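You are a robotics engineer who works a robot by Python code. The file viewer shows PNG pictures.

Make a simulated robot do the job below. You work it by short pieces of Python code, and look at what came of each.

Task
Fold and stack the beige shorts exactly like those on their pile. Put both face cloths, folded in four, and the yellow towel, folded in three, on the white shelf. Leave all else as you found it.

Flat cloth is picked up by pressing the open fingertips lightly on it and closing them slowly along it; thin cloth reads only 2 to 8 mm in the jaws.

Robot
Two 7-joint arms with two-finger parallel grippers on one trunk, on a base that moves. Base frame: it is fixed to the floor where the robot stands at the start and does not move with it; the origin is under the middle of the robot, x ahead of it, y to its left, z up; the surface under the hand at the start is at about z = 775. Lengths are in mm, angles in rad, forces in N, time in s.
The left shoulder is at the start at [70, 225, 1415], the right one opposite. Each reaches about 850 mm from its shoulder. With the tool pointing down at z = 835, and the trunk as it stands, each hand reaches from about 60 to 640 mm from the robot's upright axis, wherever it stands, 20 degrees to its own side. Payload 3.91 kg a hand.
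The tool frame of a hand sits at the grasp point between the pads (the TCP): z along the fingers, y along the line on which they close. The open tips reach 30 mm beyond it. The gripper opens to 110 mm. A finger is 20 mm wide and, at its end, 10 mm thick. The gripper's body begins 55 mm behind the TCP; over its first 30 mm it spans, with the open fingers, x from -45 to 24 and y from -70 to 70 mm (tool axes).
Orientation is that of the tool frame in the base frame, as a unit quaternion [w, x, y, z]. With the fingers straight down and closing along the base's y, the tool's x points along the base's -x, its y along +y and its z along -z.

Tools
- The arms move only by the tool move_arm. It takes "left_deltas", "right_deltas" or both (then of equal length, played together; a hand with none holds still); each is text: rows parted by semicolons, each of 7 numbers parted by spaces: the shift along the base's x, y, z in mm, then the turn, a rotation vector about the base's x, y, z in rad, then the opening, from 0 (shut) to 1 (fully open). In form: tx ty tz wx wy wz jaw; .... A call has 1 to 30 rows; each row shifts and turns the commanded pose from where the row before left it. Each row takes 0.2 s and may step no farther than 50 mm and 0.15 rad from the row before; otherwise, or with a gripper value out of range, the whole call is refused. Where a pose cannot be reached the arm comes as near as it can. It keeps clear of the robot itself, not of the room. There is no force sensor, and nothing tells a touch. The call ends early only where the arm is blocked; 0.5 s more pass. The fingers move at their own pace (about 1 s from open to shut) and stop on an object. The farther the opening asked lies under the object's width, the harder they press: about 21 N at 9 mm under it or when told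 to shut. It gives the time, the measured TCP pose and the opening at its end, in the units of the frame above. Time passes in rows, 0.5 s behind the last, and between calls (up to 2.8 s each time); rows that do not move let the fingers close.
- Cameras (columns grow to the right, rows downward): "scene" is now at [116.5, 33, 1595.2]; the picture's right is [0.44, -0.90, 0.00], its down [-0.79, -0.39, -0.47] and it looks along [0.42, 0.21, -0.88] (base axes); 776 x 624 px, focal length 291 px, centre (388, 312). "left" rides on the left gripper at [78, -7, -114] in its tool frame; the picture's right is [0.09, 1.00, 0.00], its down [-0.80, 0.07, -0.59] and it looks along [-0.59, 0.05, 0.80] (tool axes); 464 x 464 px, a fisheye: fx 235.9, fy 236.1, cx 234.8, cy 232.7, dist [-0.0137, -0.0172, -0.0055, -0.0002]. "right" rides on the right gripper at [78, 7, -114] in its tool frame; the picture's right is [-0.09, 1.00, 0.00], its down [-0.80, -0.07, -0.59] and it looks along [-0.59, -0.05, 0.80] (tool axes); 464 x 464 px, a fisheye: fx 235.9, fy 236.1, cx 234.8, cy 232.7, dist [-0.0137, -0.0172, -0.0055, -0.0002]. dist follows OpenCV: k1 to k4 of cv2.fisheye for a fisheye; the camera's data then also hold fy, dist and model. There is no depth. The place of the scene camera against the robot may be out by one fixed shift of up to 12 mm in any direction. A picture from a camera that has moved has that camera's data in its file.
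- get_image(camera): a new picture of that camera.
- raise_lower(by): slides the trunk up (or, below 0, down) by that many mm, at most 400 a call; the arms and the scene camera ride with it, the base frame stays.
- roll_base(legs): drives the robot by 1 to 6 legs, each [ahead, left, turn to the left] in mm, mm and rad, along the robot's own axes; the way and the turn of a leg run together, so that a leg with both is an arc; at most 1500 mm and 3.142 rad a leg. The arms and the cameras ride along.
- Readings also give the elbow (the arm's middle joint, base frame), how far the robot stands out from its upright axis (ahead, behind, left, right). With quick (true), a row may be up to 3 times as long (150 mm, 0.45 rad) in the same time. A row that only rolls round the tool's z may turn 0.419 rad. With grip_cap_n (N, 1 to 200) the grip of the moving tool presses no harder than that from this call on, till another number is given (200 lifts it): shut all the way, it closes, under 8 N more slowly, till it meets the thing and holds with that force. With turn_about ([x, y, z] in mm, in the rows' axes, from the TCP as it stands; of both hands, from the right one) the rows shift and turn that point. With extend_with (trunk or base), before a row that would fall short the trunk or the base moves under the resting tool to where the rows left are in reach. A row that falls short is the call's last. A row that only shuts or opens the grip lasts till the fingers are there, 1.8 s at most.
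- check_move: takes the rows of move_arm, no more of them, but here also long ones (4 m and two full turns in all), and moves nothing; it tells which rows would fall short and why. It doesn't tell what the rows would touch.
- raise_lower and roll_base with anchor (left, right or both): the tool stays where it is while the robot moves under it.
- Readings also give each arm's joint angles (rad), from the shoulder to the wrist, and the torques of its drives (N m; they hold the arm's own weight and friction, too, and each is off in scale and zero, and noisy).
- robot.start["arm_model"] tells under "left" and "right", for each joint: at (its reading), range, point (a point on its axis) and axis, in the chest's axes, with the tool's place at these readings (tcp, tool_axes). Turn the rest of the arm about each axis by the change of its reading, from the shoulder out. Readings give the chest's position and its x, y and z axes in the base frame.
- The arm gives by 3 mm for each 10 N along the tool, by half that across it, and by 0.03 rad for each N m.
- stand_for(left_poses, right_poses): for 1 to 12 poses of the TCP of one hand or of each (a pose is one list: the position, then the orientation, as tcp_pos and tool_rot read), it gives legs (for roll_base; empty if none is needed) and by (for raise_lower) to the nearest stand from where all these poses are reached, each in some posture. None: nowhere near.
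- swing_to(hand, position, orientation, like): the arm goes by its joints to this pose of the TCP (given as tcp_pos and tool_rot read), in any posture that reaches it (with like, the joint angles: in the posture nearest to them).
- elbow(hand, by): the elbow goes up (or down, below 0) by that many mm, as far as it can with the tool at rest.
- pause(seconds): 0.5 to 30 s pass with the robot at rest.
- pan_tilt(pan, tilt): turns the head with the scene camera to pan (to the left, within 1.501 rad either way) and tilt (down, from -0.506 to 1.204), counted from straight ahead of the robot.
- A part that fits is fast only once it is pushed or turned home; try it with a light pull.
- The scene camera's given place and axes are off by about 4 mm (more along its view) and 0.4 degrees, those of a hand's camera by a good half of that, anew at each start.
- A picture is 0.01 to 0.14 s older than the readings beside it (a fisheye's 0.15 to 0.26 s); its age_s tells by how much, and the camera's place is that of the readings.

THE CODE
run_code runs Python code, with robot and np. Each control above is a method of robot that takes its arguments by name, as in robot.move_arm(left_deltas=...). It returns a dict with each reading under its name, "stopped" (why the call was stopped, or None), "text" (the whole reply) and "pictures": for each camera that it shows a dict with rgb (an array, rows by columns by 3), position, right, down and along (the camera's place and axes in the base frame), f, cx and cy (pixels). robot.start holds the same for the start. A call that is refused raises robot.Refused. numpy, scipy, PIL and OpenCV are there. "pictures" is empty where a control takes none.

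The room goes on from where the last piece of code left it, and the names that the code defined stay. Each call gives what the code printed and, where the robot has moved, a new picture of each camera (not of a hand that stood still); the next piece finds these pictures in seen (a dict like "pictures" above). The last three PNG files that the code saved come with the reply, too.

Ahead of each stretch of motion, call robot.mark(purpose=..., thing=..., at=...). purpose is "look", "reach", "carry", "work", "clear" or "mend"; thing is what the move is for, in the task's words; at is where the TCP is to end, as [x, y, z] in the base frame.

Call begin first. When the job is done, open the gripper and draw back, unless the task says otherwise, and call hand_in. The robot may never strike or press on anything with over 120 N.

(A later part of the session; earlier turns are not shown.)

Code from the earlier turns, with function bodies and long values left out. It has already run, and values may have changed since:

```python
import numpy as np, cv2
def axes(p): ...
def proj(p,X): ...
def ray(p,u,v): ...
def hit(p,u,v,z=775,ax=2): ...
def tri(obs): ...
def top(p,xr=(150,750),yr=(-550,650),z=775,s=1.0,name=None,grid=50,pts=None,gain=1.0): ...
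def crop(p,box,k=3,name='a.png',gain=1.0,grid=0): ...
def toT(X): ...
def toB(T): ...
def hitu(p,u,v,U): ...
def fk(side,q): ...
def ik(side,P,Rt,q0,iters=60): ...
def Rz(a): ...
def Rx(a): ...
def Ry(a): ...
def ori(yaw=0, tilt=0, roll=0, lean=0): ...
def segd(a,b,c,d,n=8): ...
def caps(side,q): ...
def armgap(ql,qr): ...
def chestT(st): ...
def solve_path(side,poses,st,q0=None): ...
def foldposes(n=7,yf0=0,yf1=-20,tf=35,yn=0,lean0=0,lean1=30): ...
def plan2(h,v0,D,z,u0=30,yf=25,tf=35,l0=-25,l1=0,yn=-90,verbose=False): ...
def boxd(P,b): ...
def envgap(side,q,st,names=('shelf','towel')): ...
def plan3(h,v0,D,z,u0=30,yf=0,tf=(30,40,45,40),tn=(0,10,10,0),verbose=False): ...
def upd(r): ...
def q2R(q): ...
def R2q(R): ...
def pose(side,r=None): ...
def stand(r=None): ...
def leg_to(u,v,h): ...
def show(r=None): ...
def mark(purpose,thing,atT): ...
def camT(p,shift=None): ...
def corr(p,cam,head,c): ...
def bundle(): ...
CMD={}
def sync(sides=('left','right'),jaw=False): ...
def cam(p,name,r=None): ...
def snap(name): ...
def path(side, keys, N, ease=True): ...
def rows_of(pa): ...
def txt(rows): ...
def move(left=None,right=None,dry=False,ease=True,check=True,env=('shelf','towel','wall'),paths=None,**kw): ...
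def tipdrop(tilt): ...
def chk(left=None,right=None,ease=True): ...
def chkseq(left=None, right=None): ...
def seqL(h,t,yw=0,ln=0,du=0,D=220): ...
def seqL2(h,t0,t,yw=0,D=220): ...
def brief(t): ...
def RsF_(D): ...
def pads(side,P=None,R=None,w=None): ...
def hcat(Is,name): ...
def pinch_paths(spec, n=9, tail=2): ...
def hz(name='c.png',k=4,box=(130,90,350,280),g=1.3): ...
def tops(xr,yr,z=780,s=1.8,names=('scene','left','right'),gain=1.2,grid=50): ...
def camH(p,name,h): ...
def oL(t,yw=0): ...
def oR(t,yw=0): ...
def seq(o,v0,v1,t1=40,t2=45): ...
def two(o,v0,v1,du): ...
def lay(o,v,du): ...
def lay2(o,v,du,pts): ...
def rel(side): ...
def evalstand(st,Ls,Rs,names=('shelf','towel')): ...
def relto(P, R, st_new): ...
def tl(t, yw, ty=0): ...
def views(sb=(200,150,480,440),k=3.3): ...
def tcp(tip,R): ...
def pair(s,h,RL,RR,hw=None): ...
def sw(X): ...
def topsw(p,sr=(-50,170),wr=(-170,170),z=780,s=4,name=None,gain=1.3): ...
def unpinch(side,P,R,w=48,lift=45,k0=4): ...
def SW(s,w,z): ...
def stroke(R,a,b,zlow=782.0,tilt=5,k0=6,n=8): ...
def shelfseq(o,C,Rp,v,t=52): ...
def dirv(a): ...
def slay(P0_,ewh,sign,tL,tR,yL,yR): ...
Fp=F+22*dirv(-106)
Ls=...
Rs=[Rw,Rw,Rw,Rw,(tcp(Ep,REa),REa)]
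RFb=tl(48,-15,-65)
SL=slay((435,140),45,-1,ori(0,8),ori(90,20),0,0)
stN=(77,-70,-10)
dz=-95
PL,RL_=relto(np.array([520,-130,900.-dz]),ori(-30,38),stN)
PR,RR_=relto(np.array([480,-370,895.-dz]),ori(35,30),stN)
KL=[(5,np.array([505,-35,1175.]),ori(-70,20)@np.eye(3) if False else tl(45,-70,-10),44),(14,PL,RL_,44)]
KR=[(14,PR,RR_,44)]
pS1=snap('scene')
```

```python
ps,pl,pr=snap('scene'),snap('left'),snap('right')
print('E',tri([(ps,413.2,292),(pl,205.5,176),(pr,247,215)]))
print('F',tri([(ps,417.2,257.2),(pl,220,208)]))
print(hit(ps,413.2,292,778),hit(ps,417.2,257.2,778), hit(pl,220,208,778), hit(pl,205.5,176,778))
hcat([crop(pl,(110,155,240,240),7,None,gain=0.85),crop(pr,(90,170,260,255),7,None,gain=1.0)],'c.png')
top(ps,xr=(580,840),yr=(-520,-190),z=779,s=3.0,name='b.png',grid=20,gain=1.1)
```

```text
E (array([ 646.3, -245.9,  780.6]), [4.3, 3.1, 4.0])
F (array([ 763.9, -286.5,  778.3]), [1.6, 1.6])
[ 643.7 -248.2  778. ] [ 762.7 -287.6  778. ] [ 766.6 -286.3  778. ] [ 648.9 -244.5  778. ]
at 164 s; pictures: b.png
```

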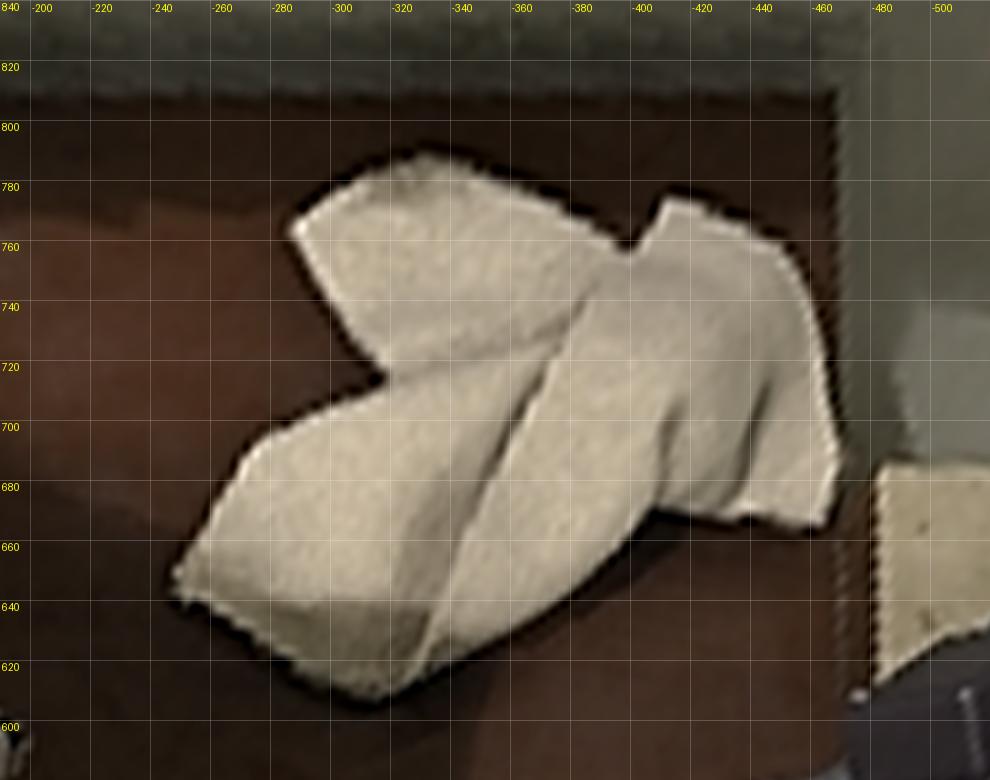

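```python
crop(pl,(110,160,240,240),7,'a.png',gain=0.85,grid=10)
crop(pr,(90,175,260,250),6,'d.png',gain=1.0,grid=10)
# height along scene rays of ridge points, where they'd fall in the hand cameras
for nm,(c,r_) in {'rim mid':(448,280),'E ridge':(433,268),'H':(457.7,248.5),'bulge':(458,280)}.items():
    print(nm,[(z,hit(ps,c,r_,z)[:2].round(),np.round(proj(pl,hit(ps,c,r_,z)),0),np.round(proj(pr,hit(ps,c,r_,z)),0)) for z in (790,810,830)])
```

```text
rim mid [(790, array([ 657., -345.]), array([158., 197.]), array([186., 208.])), (810, array([ 642., -337.]), array([153., 204.]), array([194., 217.])), (830, array([ 627., -329.]), array([148., 212.]), array([205., 227.]))]
E ridge [(790, array([ 705., -317.]), array([187., 204.]), array([192., 224.])), (810, array([ 688., -310.]), array([184., 211.]), array([200., 233.])), (830, array([ 672., -302.]), array([179., 219.]), array([208., 242.]))]
H [(790, array([ 764., -406.]), array([171., 220.]), array([133., 229.])), (810, array([ 745., -396.]), array([168., 226.]), array([139., 236.])), (830, array([ 727., -386.]), array([164., 232.]), array([145., 245.]))]
bulge [(790, array([ 653., -371.]), array([145., 198.]), array([169., 202.])), (810, array([ 638., -362.]), array([141., 205.]), array([178., 212.])), (830, array([ 623., -353.]), array([135., 213.]), array([188., 222.]))]
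at 164 s; pictures: a.png, d.png
```

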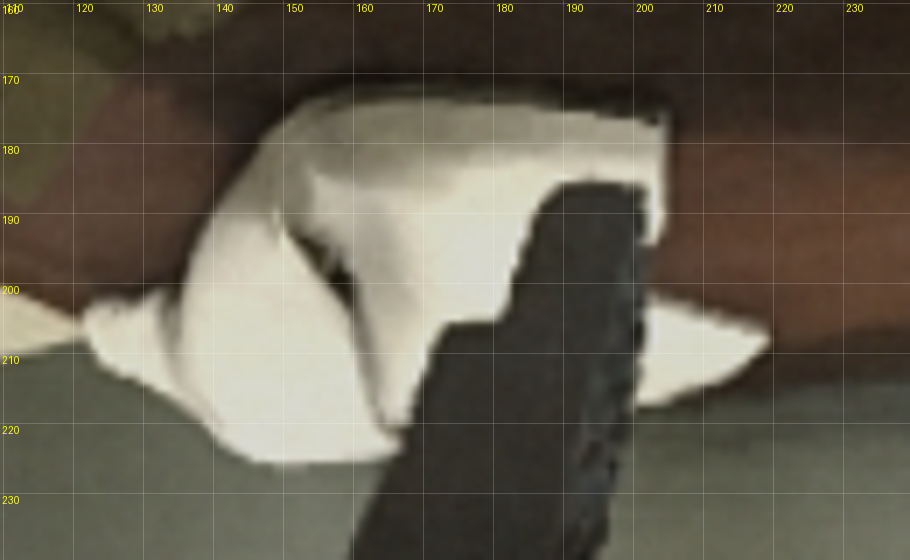

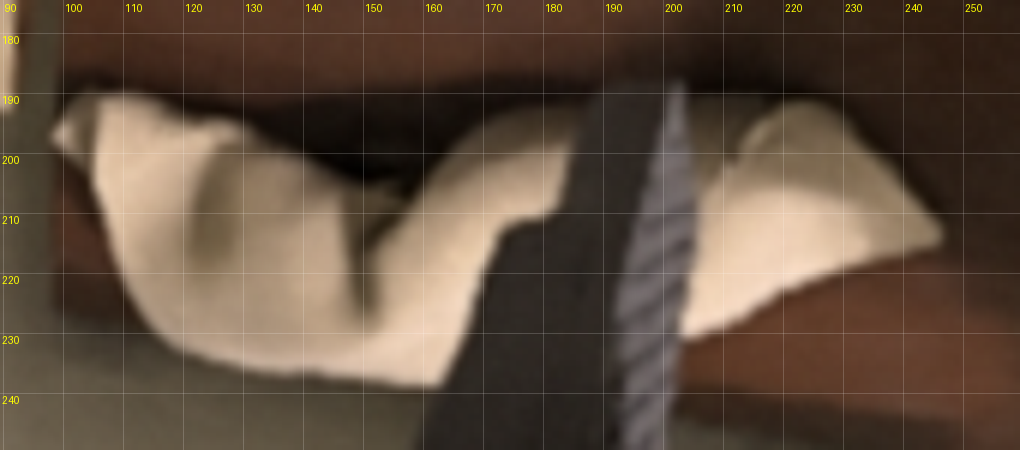

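```python
F=np.array([764,-286.5,778.]); E=np.array([647,-245,778.])
RFa=ori(-15,39)
wF=46
Fp=F+(wF/2+1)*dirv(-105)
Ph=tcp(Fp+[-14,5,28],RFa)
KL=[(5,np.array([625,-205,868.]),ori(-23,39),wF),(11,Ph,RFa,wF)]
move(KL,dry=True)
mark('reach','cream face cloth',tcp(Fp,RFa))
print(tcp(Fp,RFa), tipdrop(39))
```

```text
left max step 34.1 0.032 rows 11
left ik err 0.5 env {'shelf': 63, 'towel': 218, 'wall': 69} q end [0.9, -0.2, -1.01, 0.72, -0.2, -0.95, 1.12]
arm gap 107
every row is in reach
[ 739.6 -304.8  801.3] 29.607582754207503
at 164 s; pictures: scene
```

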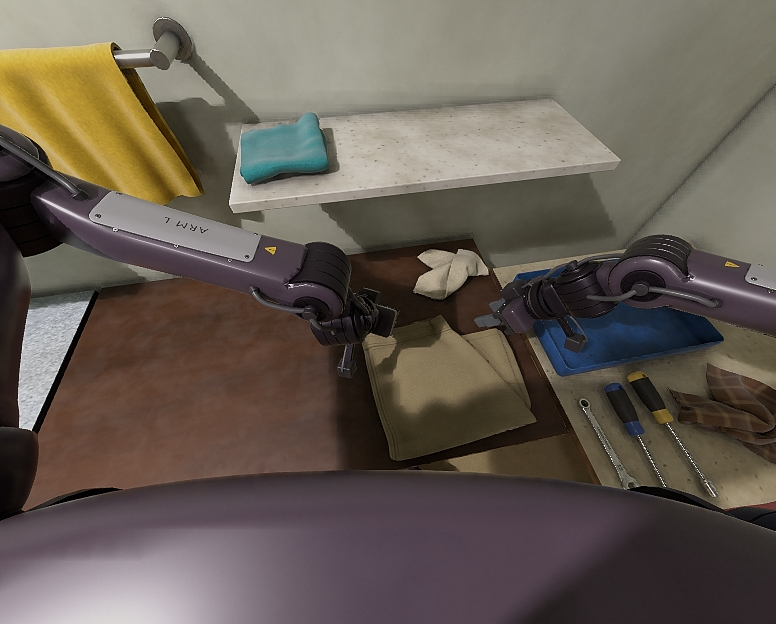

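```python
def contactTCP(c,R,zc):
    # TCP so that the lowest edge of the fingertips lies at xy c, height zc
    x=R[:,0]; low=30*R[:,2]+(10*x*(-np.sign(x[2])) if abs(x[2])>0.02 else 0)
    return np.array([c[0],c[1],zc])-low
Pt=contactTCP(Fp,RFa,774.5); print(Pt)
KL=[(5,np.array([630,-205,870.]),ori(-23,39),wF),(11,Pt+[-12,4,30],RFa,wF)]
r=move(KL)
pl=snap('left'); crop(pl,(110,70,350,270),4,'a.png',gain=0.9,grid=20)
top(pl,xr=(660,820),yr=(-400,-230),z=778,s=5,name='d.png',grid=20)
crop(snap('scene'),(350,210,520,340),5,'b.png',gain=1.3)
```

```text
[ 747.1 -306.8  804.1]
  left at [ 734.9 -304.7  832.8] err [-0.2 -1.9 -1.3] rot err 0.004 w 45.5 elbow [ 418.9    9.9 1075. ] tq [19.34, -5.01, 3.82, 5.07, 1.12, 0.1, -0.04]
at 169 s; pictures: scene, left, a.png, d.png, b.png
```

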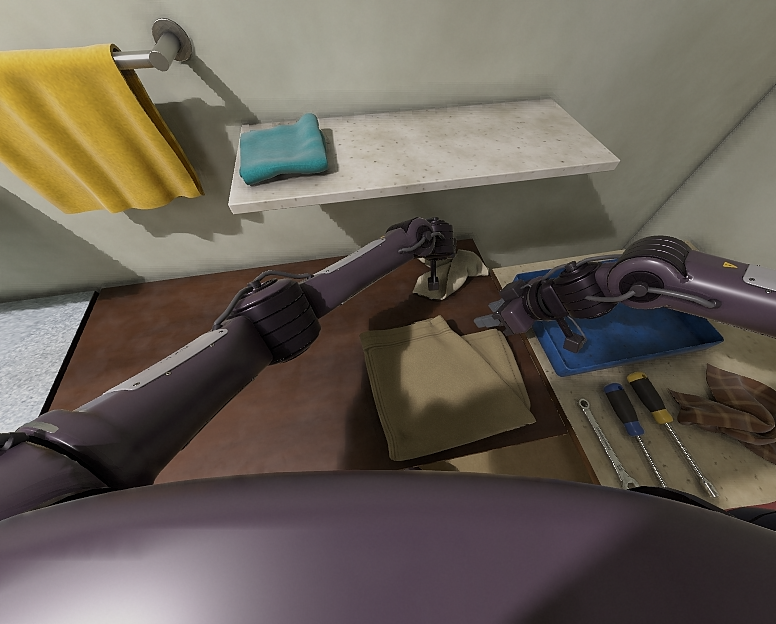

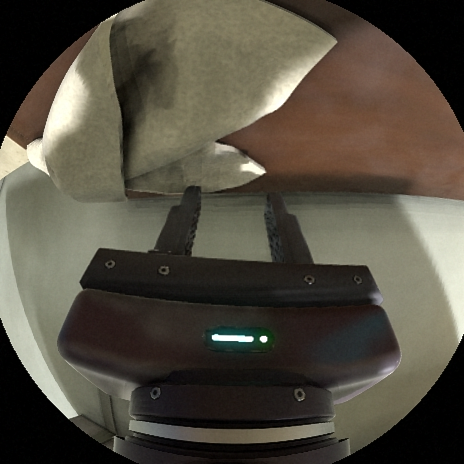

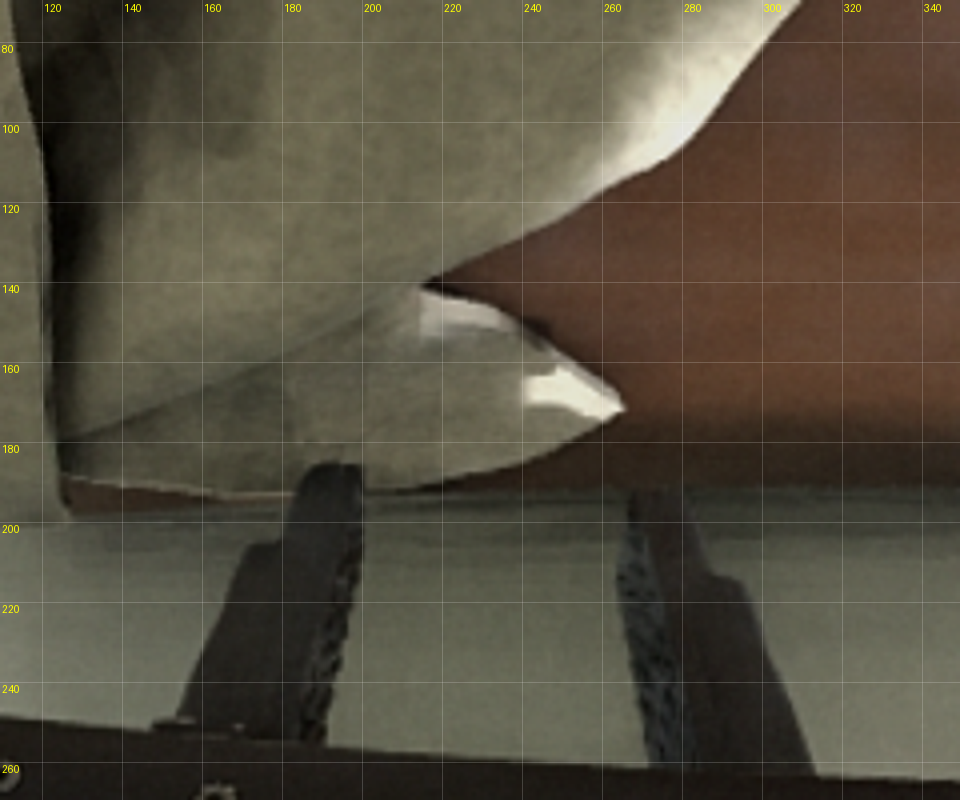

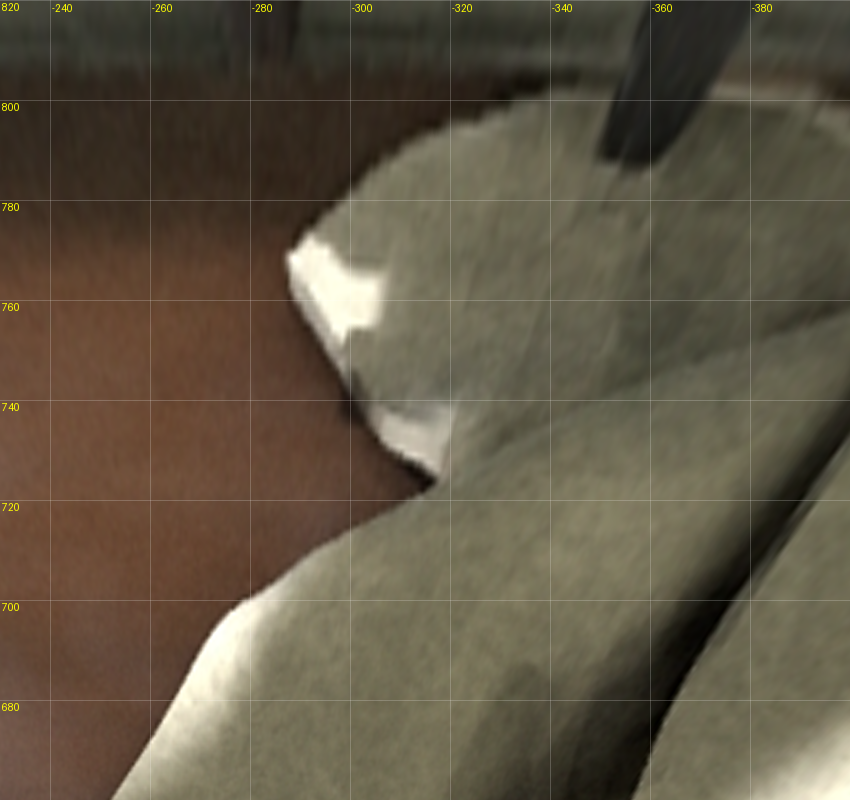

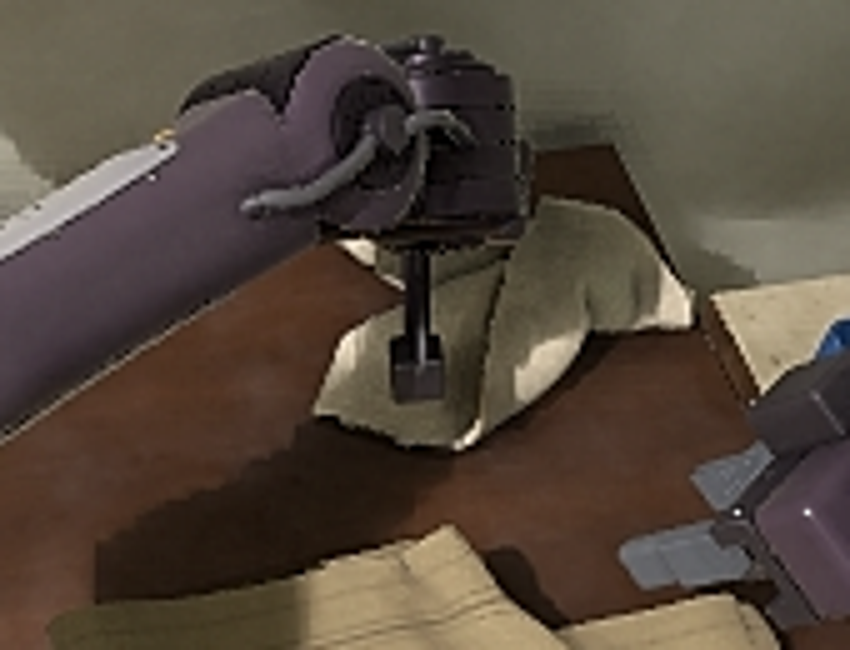

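```python
import cv2
from PIL import Image
ims=[robot.get_image(camera='left')['pictures']['left']['rgb'].astype(float) for i in range(6)]
av=np.mean(ims,0); g=av[0:215,20:350]
g=np.clip((g-40)/(170-40),0,1)**0.9*255
Image.fromarray(cv2.resize(g.astype(np.uint8),None,fx=4,fy=4,interpolation=cv2.INTER_CUBIC)[::-1,::-1]).save('a.png')
ims=[robot.get_image(camera='right')['pictures']['right']['rgb'].astype(float) for i in range(6)]
av=np.mean(ims,0); g=av[170:260,90:270]
Image.fromarray(cv2.resize(g.astype(np.uint8),None,fx=7,fy=7,interpolation=cv2.INTER_CUBIC)[::-1,::-1]).save('b.png')
```

```text
at 169 s; pictures: a.png, b.png
```

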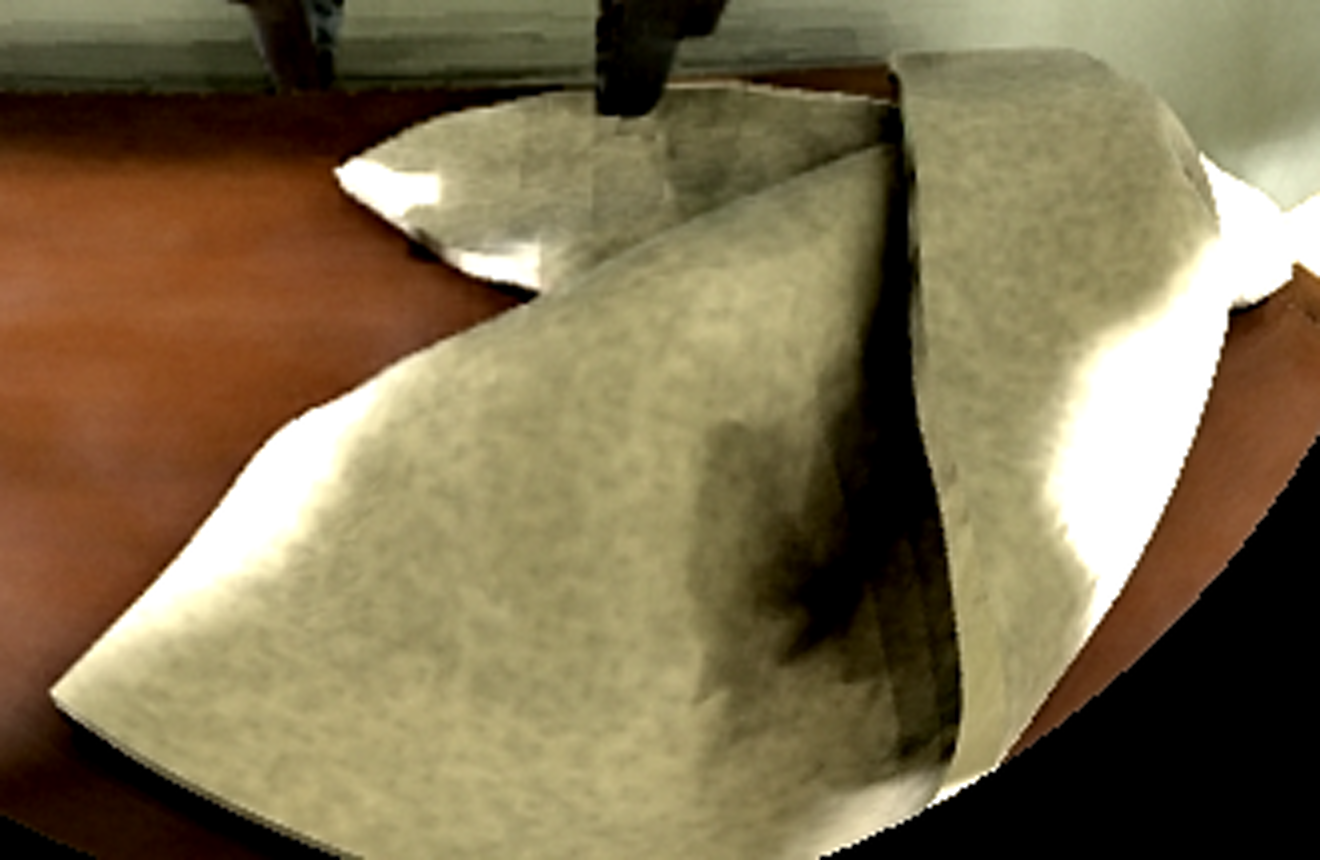

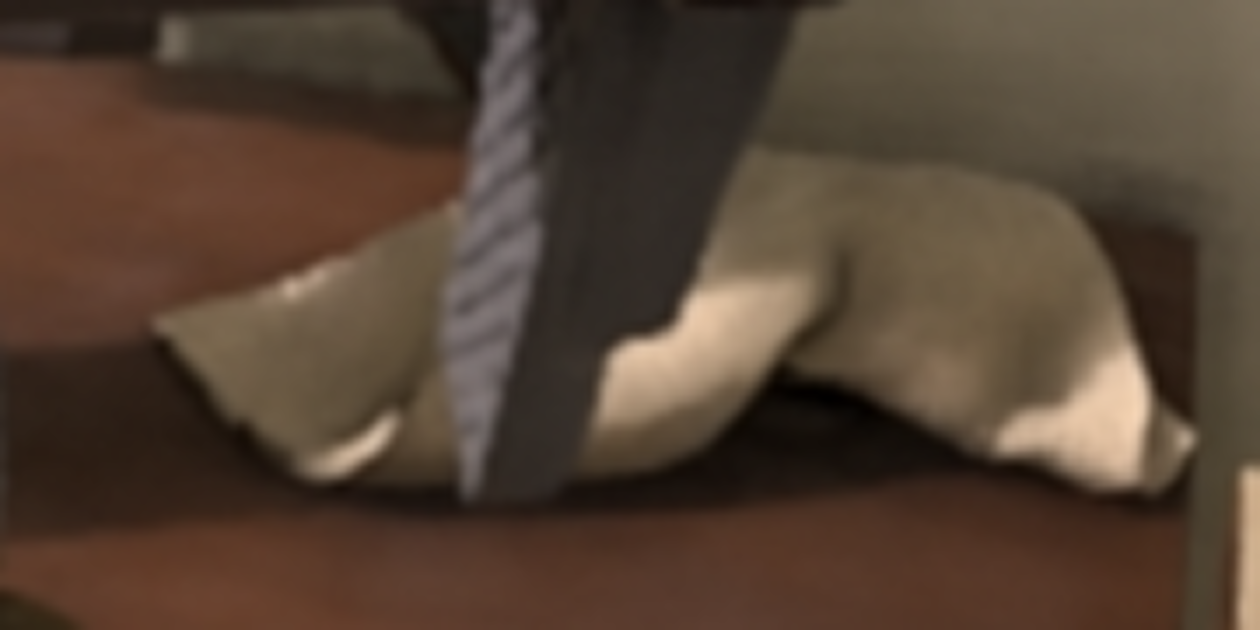

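```python
F=np.array([766.5,-287,778.]); b=dirv(-107); RFa=ori(-17,39); wF=38
Pt=contactTCP(F+27*b,RFa,775.3)+[0,1.5,0]
def approach_pinch(spec,n0=5,n=8,tail=2):
    # spec: side -> (Pt,R,w,shift)
    pa={}
    for s,(Pt,R,w,sh) in spec.items():
        p=path(s,[(n0-1,Pt+[0,0,4],R,w),(n0,Pt,R,w),(n0+1,Pt,R,w)],n0+1,True)
        for i in range(1,n+tail+1):
            f=min(i/n,1); g=np.clip((i-1)/n,0,1)
            p.append((Pt+np.array(sh)*g,R,w*(1-f)))
        pa[s]=p
    return pa
pa=approach_pinch({'left':(Pt,RFa,wF,16.5*b)})
print(len(pa['left']),[ (p[0].round(1),round(float(p[2]),1)) for p in pa['left']][:8])
move(paths=pa,dry=True)
```

```text
17 [(array([ 735.1, -302.8,  834.1]), 46.0), (array([ 737.1, -303.6,  831. ]), 44.0), (array([ 741.5, -305.4,  823.8]), 42.0), (array([ 746. , -307.2,  815.5]), 40.0), (array([ 748. , -308.1,  808.9]), 38.0), (array([ 748. , -308.1,  804.9]), 38.0), (array([ 748. , -308.1,  804.9]), 38.0), (array([ 748. , -308.1,  804.9]), 33.2)]
left max step 9.6 0.012 rows 16
left ik err 8.9 env {'shelf': 60, 'towel': 290, 'wall': 47} q end [1.0, -0.36, -1.03, 0.34, -0.18, -0.73, 1.1]
arm gap 113
left hand would fall short: row 3, 4, 5 (row 3: the arm would meet the robot's body; short by 5.0 mm and 0.0 rad; the last pose is in reach with the trunk moved by -100.0 mm; with extend_with the robot looks for a place from which the rows are in reach)
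at 169 s; pictures: scene
```

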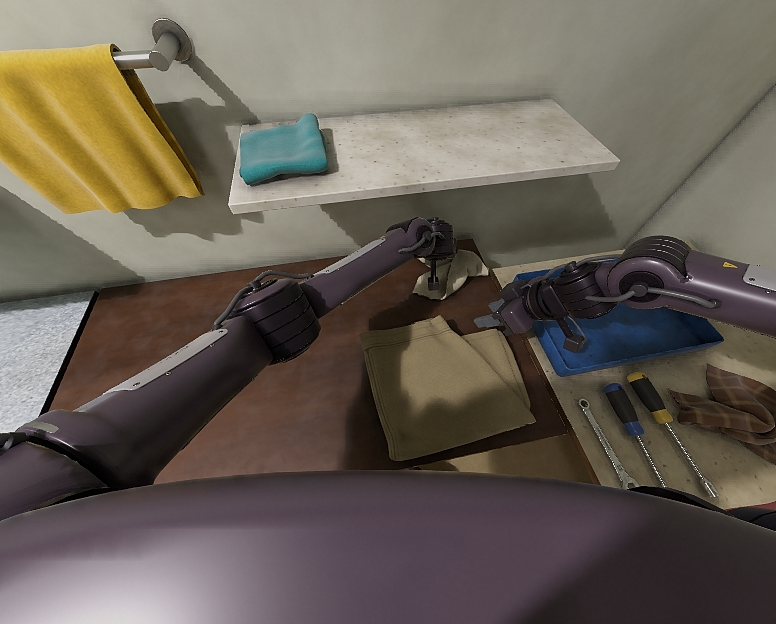

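```python
st=stand(); print(st)
for t in (39,43,47):
  for yw in (-17,-22):
    R_=ori(yw,t); Pt_=contactTCP(F+27*b,R_,775.3)
    print(t,yw,[ (dz_,[x[0] for x in evalstand((st[0],st[1],st[2],st[3]+dz_),[(Pt_,R_),(Pt_+16.5*b,R_)],[CMD['right'][:2]]*2)]) for dz_ in (0,-20,-50)], brief(chkseq([(Pt_+[0,0,15],R_),(Pt_,R_),(Pt_+16.5*b,R_)])))
```

```text
(82.02100184654515, -72.96461646640128, -10.233464944418635, 1214.2)
39 -17 [(0, [2, 10]), (-20, [0, 4]), (-50, [0, 0])] l[1,2,3] the robot's body 7.0,0.017
39 -22 [(0, [0, 5]), (-20, [0, 0]), (-50, [0, 0])] l[2,3] the robot's body 14.0,0.0
43 -17 [(0, [0, 4]), (-20, [0, 0]), (-50, [0, 0])] l[2,3] the robot's body 7.0,0.0
43 -22 [(0, [0, 0]), (-20, [0, 0]), (-50, [0, 0])] l[3] the robot's body 10.0,0.0
47 -17 [(0, [0, 0]), (-20, [0, 0]), (-50, [0, 0])] l[3] the robot's body 10.0,0.0
47 -22 [(0, [0, 0]), (-20, [0, 0]), (-50, [0, 0])] ok
at 169 s; pictures: scene
```

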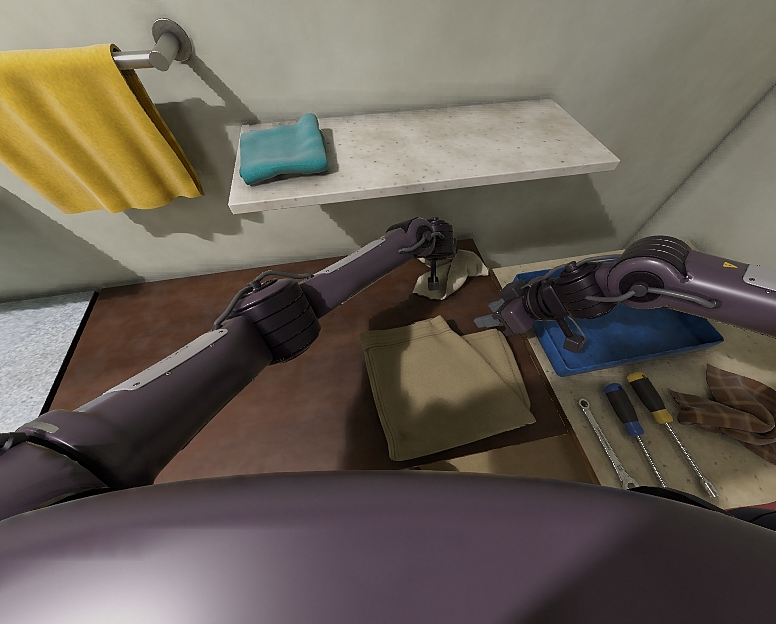

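```python
R_=ori(-19,41); Pt_=contactTCP(F+27*b,R_,775.3)
SL=slay((435,120),45,-1,ori(0,8),ori(90,20),0,0)
for dv_,dh,dz_ in [(0,0,0),(-40,0,0),(-40,0,-20),(0,-5,0),(0,0,-70),(-25,0,-40)]:
    s2=(st[0],st[1]+dv_,st[2]+dh,st[3]+dz_)
    # the same poses as seen from the present stand
    seq_=[]
    for P_ in (Pt_+[0,0,15],Pt_,Pt_+16.5*b,Pt_+28*b):
        P2,R2=relto(P_-[0,0,dz_],R_,s2[:3]); seq_.append((P2,R2))
    print(dv_,dh,dz_,brief(chkseq(seq_)),[x[:2] for x in evalstand(s2[:3]+(1400,),SL[0],SL[1])])
```

```text
0 0 0 l[2,3,4] the robot's body 9.0,0.0 [(0, 0), (0, 0), (0, 0), (0, 0), (0, 0)]
-40 0 0 ok [(0, 0), (0, 0), (0, 0), (0, 0), (0, 0)]
-40 0 -20 ok [(0, 0), (0, 0), (0, 0), (0, 0), (0, 0)]
0 -5 0 ok [(0, 0), (0, 0), (0, 0), (0, 0), (0, 0)]
0 0 -70 ok [(0, 0), (0, 0), (0, 0), (0, 0), (0, 0)]
-25 0 -40 ok [(0, 0), (0, 0), (0, 0), (0, 0), (0, 0)]
at 169 s; pictures: scene
```

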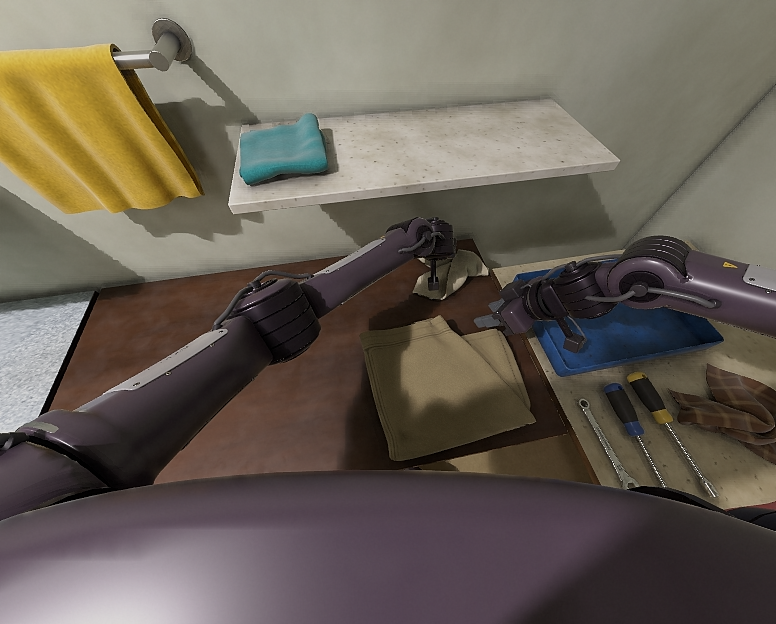

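```python
upd(robot.raise_lower(by=-70,anchor='both')); sync(); show()
RFa=ori(-19,41); Pt=contactTCP(F+27*b,RFa,775.0)+[0,1,0]
pa=approach_pinch({'left':(Pt,RFa,wF,16.5*b)})
move(paths=pa,dry=True)
pl=snap('left'); top(pl,xr=(660,820),yr=(-400,-230),z=778,s=4,name='d.png',grid=20)
```

```text
t 170.8 stopped None stand [  81.7  -72.7  -10.2 1145.9]
  left [ 735.  -304.4  834. ] z [0.61, -0.16, -0.78] y [0.26, 0.97, 0.0] w 45.5 elbow [ 434.4   25.8 1021. ] tq [18.68, -4.55, 4.61, 5.3, 1.12, 0.13, -0.09]
  right [ 484.7 -372.3  894.4] z [0.41, 0.29, -0.86] y [-0.58, 0.82, 0.0] w 43.8 elbow [ 135.5 -602.3 1161. ] tq [7.91, -2.52, 10.68, 0.25, 1.1, -0.14, 0.05]
left max step 9.6 0.027 rows 16
left ik err 0.5 env {'shelf': 73, 'towel': 273, 'wall': 48} q end [0.99, -0.25, -0.96, 0.65, -0.24, -0.91, 1.07]
arm gap 110
every row is in reach
at 171 s; pictures: scene, d.png
```

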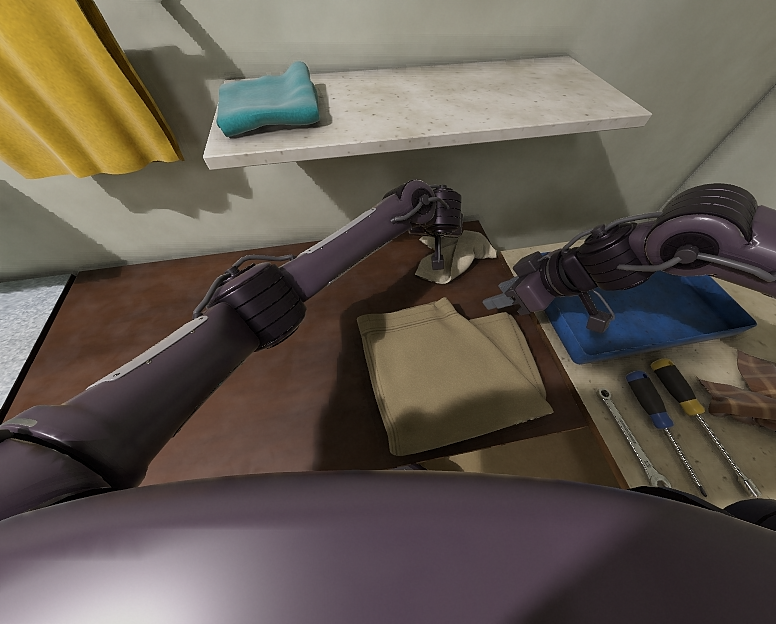

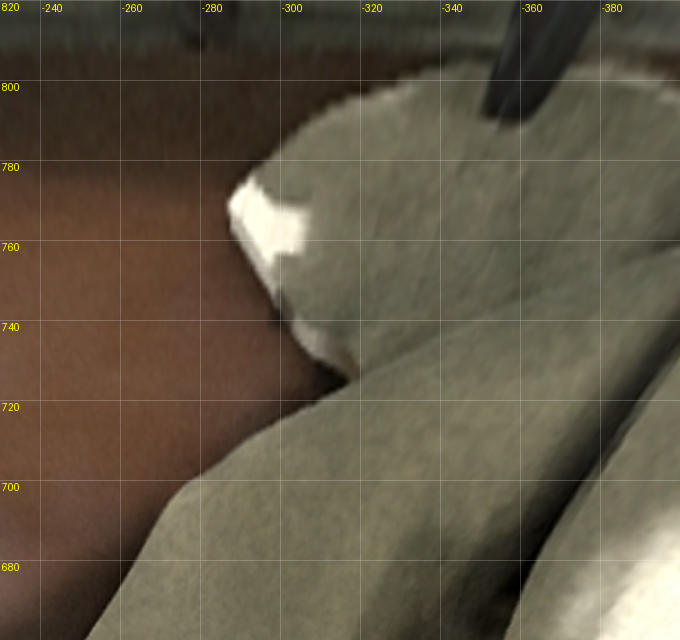

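```python
mark('reach','cream face cloth',Pt)
r=move(paths=pa)
pl=snap('left'); crop(pl,(110,70,350,270),4,'a.png',gain=1.1)
```

```text
left at [ 743.4 -323.3  808.1] err [1.  0.4 3.9] rot err 0.008 w 3.1 elbow [ 426.7    7.7 1024. ] tq [13.29, -4.43, 2.5, 3.71, -0.16, 0.17, -0.02]
at 174 s; pictures: scene, left, a.png
```

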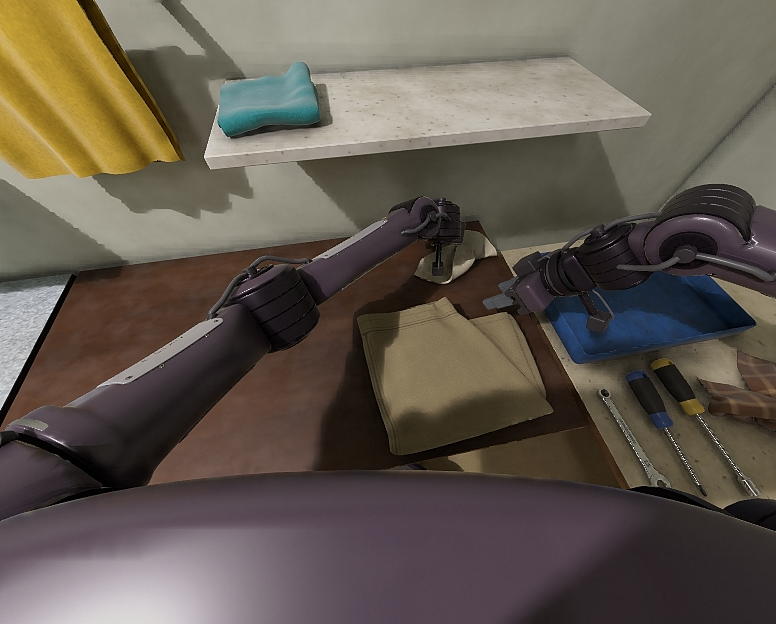

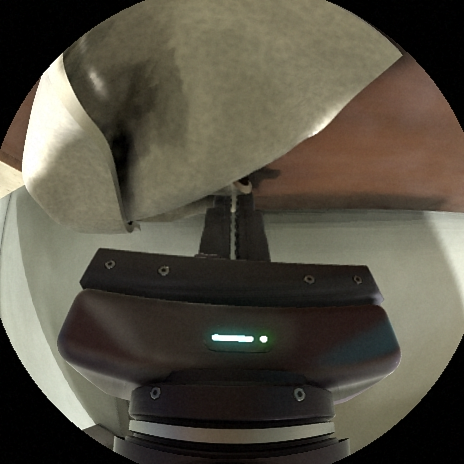

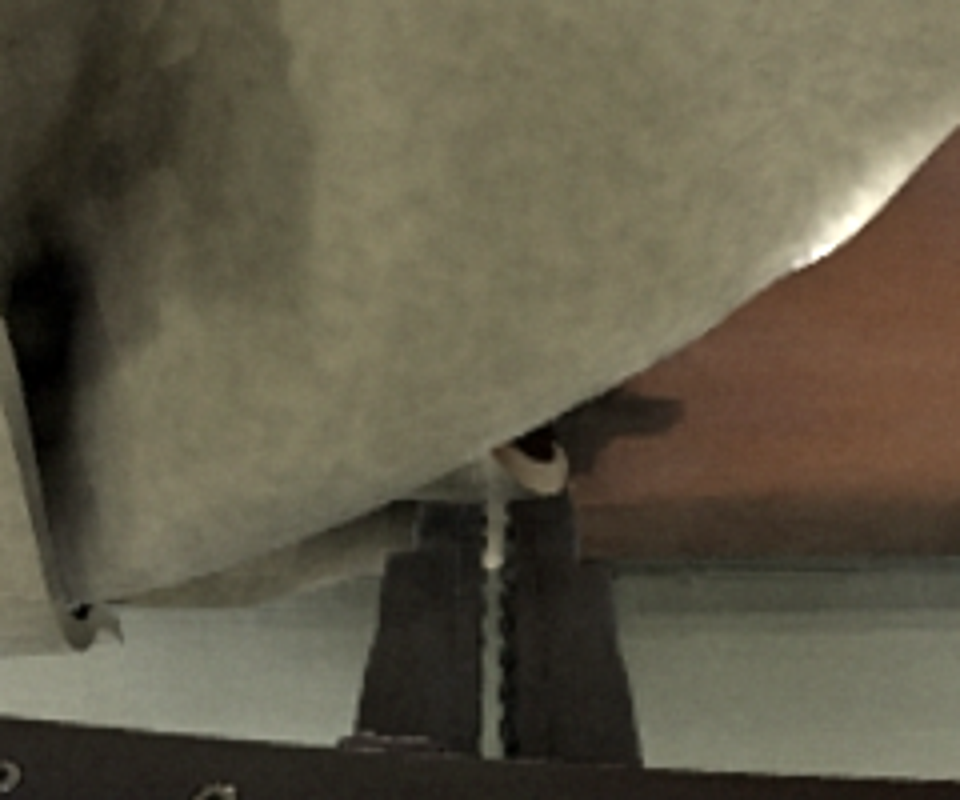

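```python
RFb=tl(48,-17,-65); PFb=tcp([765,-268,812],RFb)
REa=ori(15,27); bE=dirv(-75); wE=40
PtE=contactTCP(E+28*bE,REa,775.0)
KL=[(2,CMD['left'][0]+[0,2,12],RFa,0),(10,PFb,RFb,0),(14,PFb,RFb,0)]
KR=[(2,CMD['right'][0],CMD['right'][1],44),(14,PtE+[-14,-6,42],REa,wE)]
move(KL,KR,dry=True)
print(evalstand(stand(),[(PFb,RFb)],[(PtE,REa)]))
```

```text
left max step 13.7 0.113 rows 14
right max step 22.7 0.044 rows 14
left ik err 0.4 env {'shelf': 85, 'towel': 192, 'wall': 39} q end [0.98, 0.09, -0.74, 0.82, -0.86, -0.35, 1.45]
right ik err 0.4 env {'shelf': 48, 'towel': 406, 'wall': 162} q end [1.25, 0.65, -1.33, 1.59, -1.16, -0.44, 1.89]
arm gap 54
every row is in reach
[(0, 0, 31, 84)]
at 174 s; pictures: scene
```

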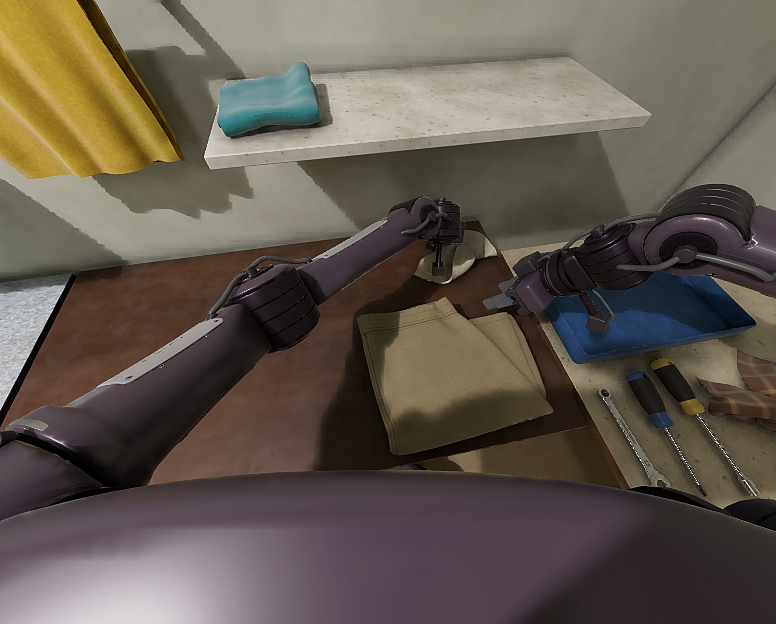

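```python
mark('reach','cream face cloth',PtE)
r=move(KL,KR)
hz('c.png',box=(0,0,464,300),k=2.0,g=1.2)
pr=snap('right'); top(pr,xr=(570,800),yr=(-400,-160),z=778,s=4,name='d.png',grid=20)
pl=snap('left'); top(pl,xr=(570,800),yr=(-400,-160),z=778,s=4,name='a.png',grid=20)
```

```text
left at [ 755.5 -247.2  830.1] err [-0.1  0.6 -2. ] rot err 0.004 w 0.0 elbow [440.6 108.9 987. ] tq [19.64, -2.3, 5.0, 6.85, 0.95, 0.65, -0.06]
  right at [ 635.9 -280.8  847.4] err [ 0.2 -1.5 -0.9] rot err 0.004 w 39.5 elbow [ 323.9 -510.8 1162. ] tq [14.5, 0.22, 12.03, -0.37, 0.85, -0.31, 0.04]
at 178 s; pictures: scene, right, left, c.png, d.png, a.png
```

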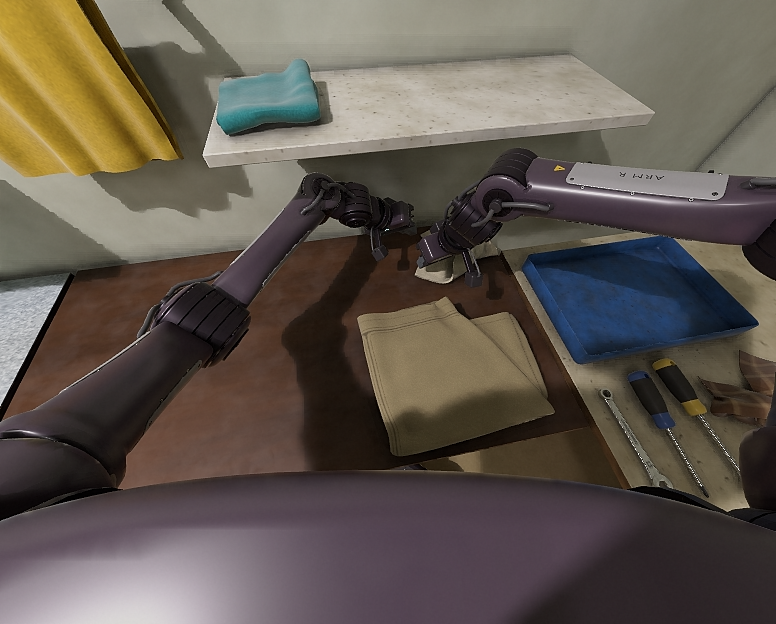

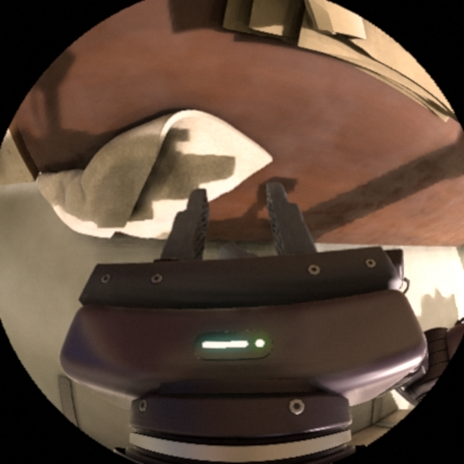

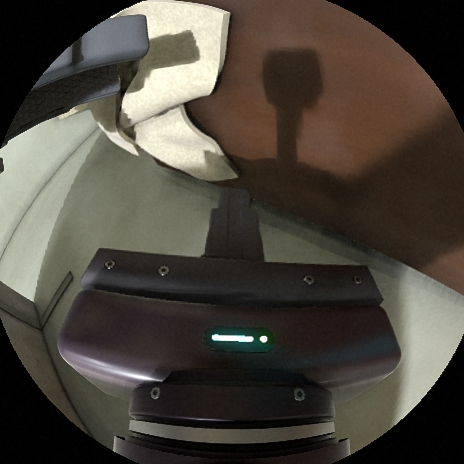

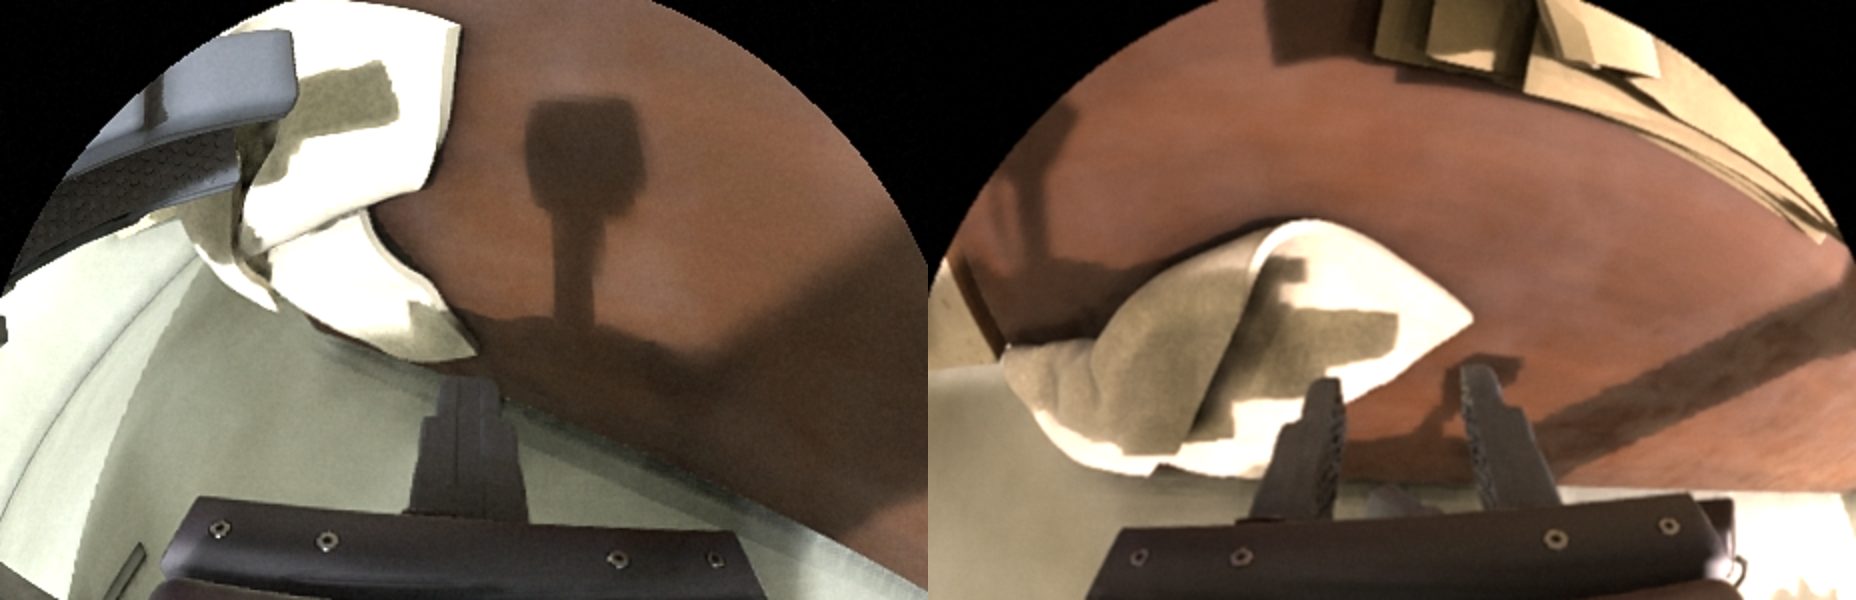

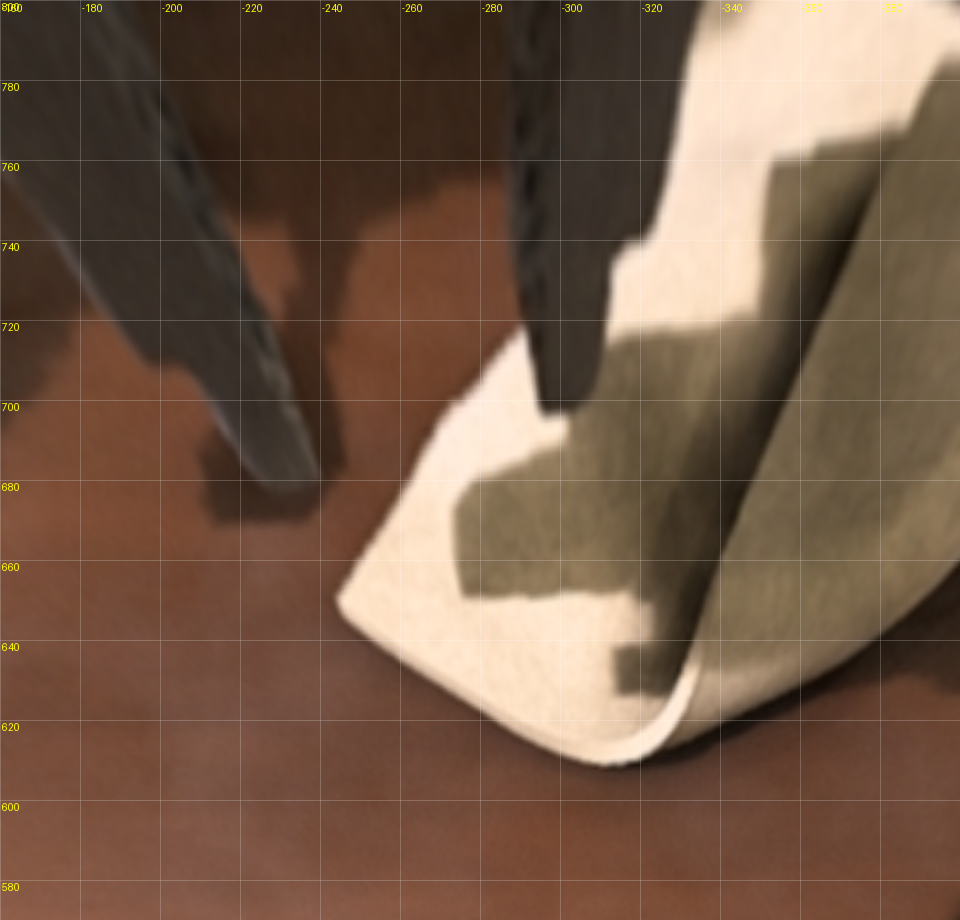

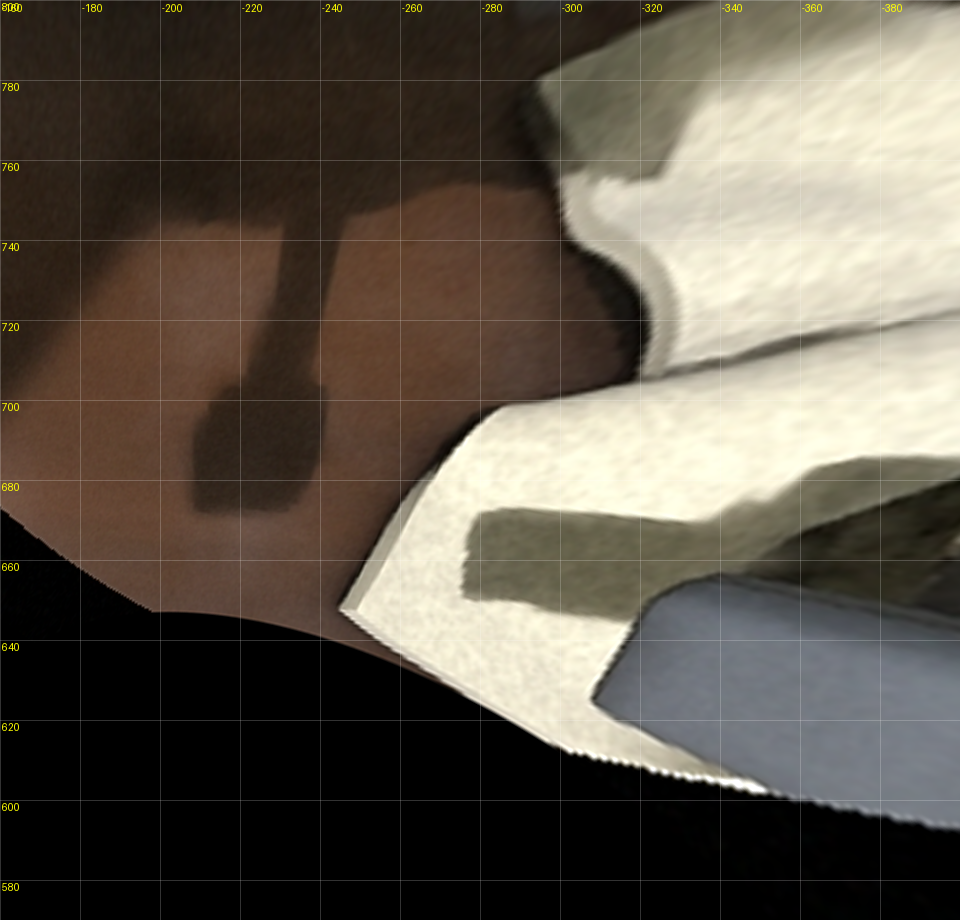

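```python
E=np.array([649,-245,778.]); bE=dirv(-78); REa=ori(12,24); wE=46
PtE=contactTCP(E+(9+wE/2)*bE,REa,774.8)+[0,1,0]
pa=approach_pinch({'right':(PtE,REa,wE,20*bE)},n0=6,n=9)
# the left hand opens meanwhile
P,R,w=CMD['left']; pa['left']=[(P,R,min(46,8.0*i)) for i in range(len(pa['right']))]
move(paths=pa,dry=True)
```

```text
right max step 11.3 0.022 rows 18
left max step 0.0 0.0 rows 18
right ik err 0.4 env {'shelf': 48, 'towel': 404, 'wall': 142} q end [1.14, 0.57, -1.23, 1.4, -1.17, -0.5, 1.77]
left ik err 0.2 env {'shelf': 85, 'towel': 189, 'wall': 39} q end [0.99, 0.11, -0.78, 0.85, -0.86, -0.33, 1.5]
arm gap 26
every row is in reach
at 178 s; pictures: scene
```

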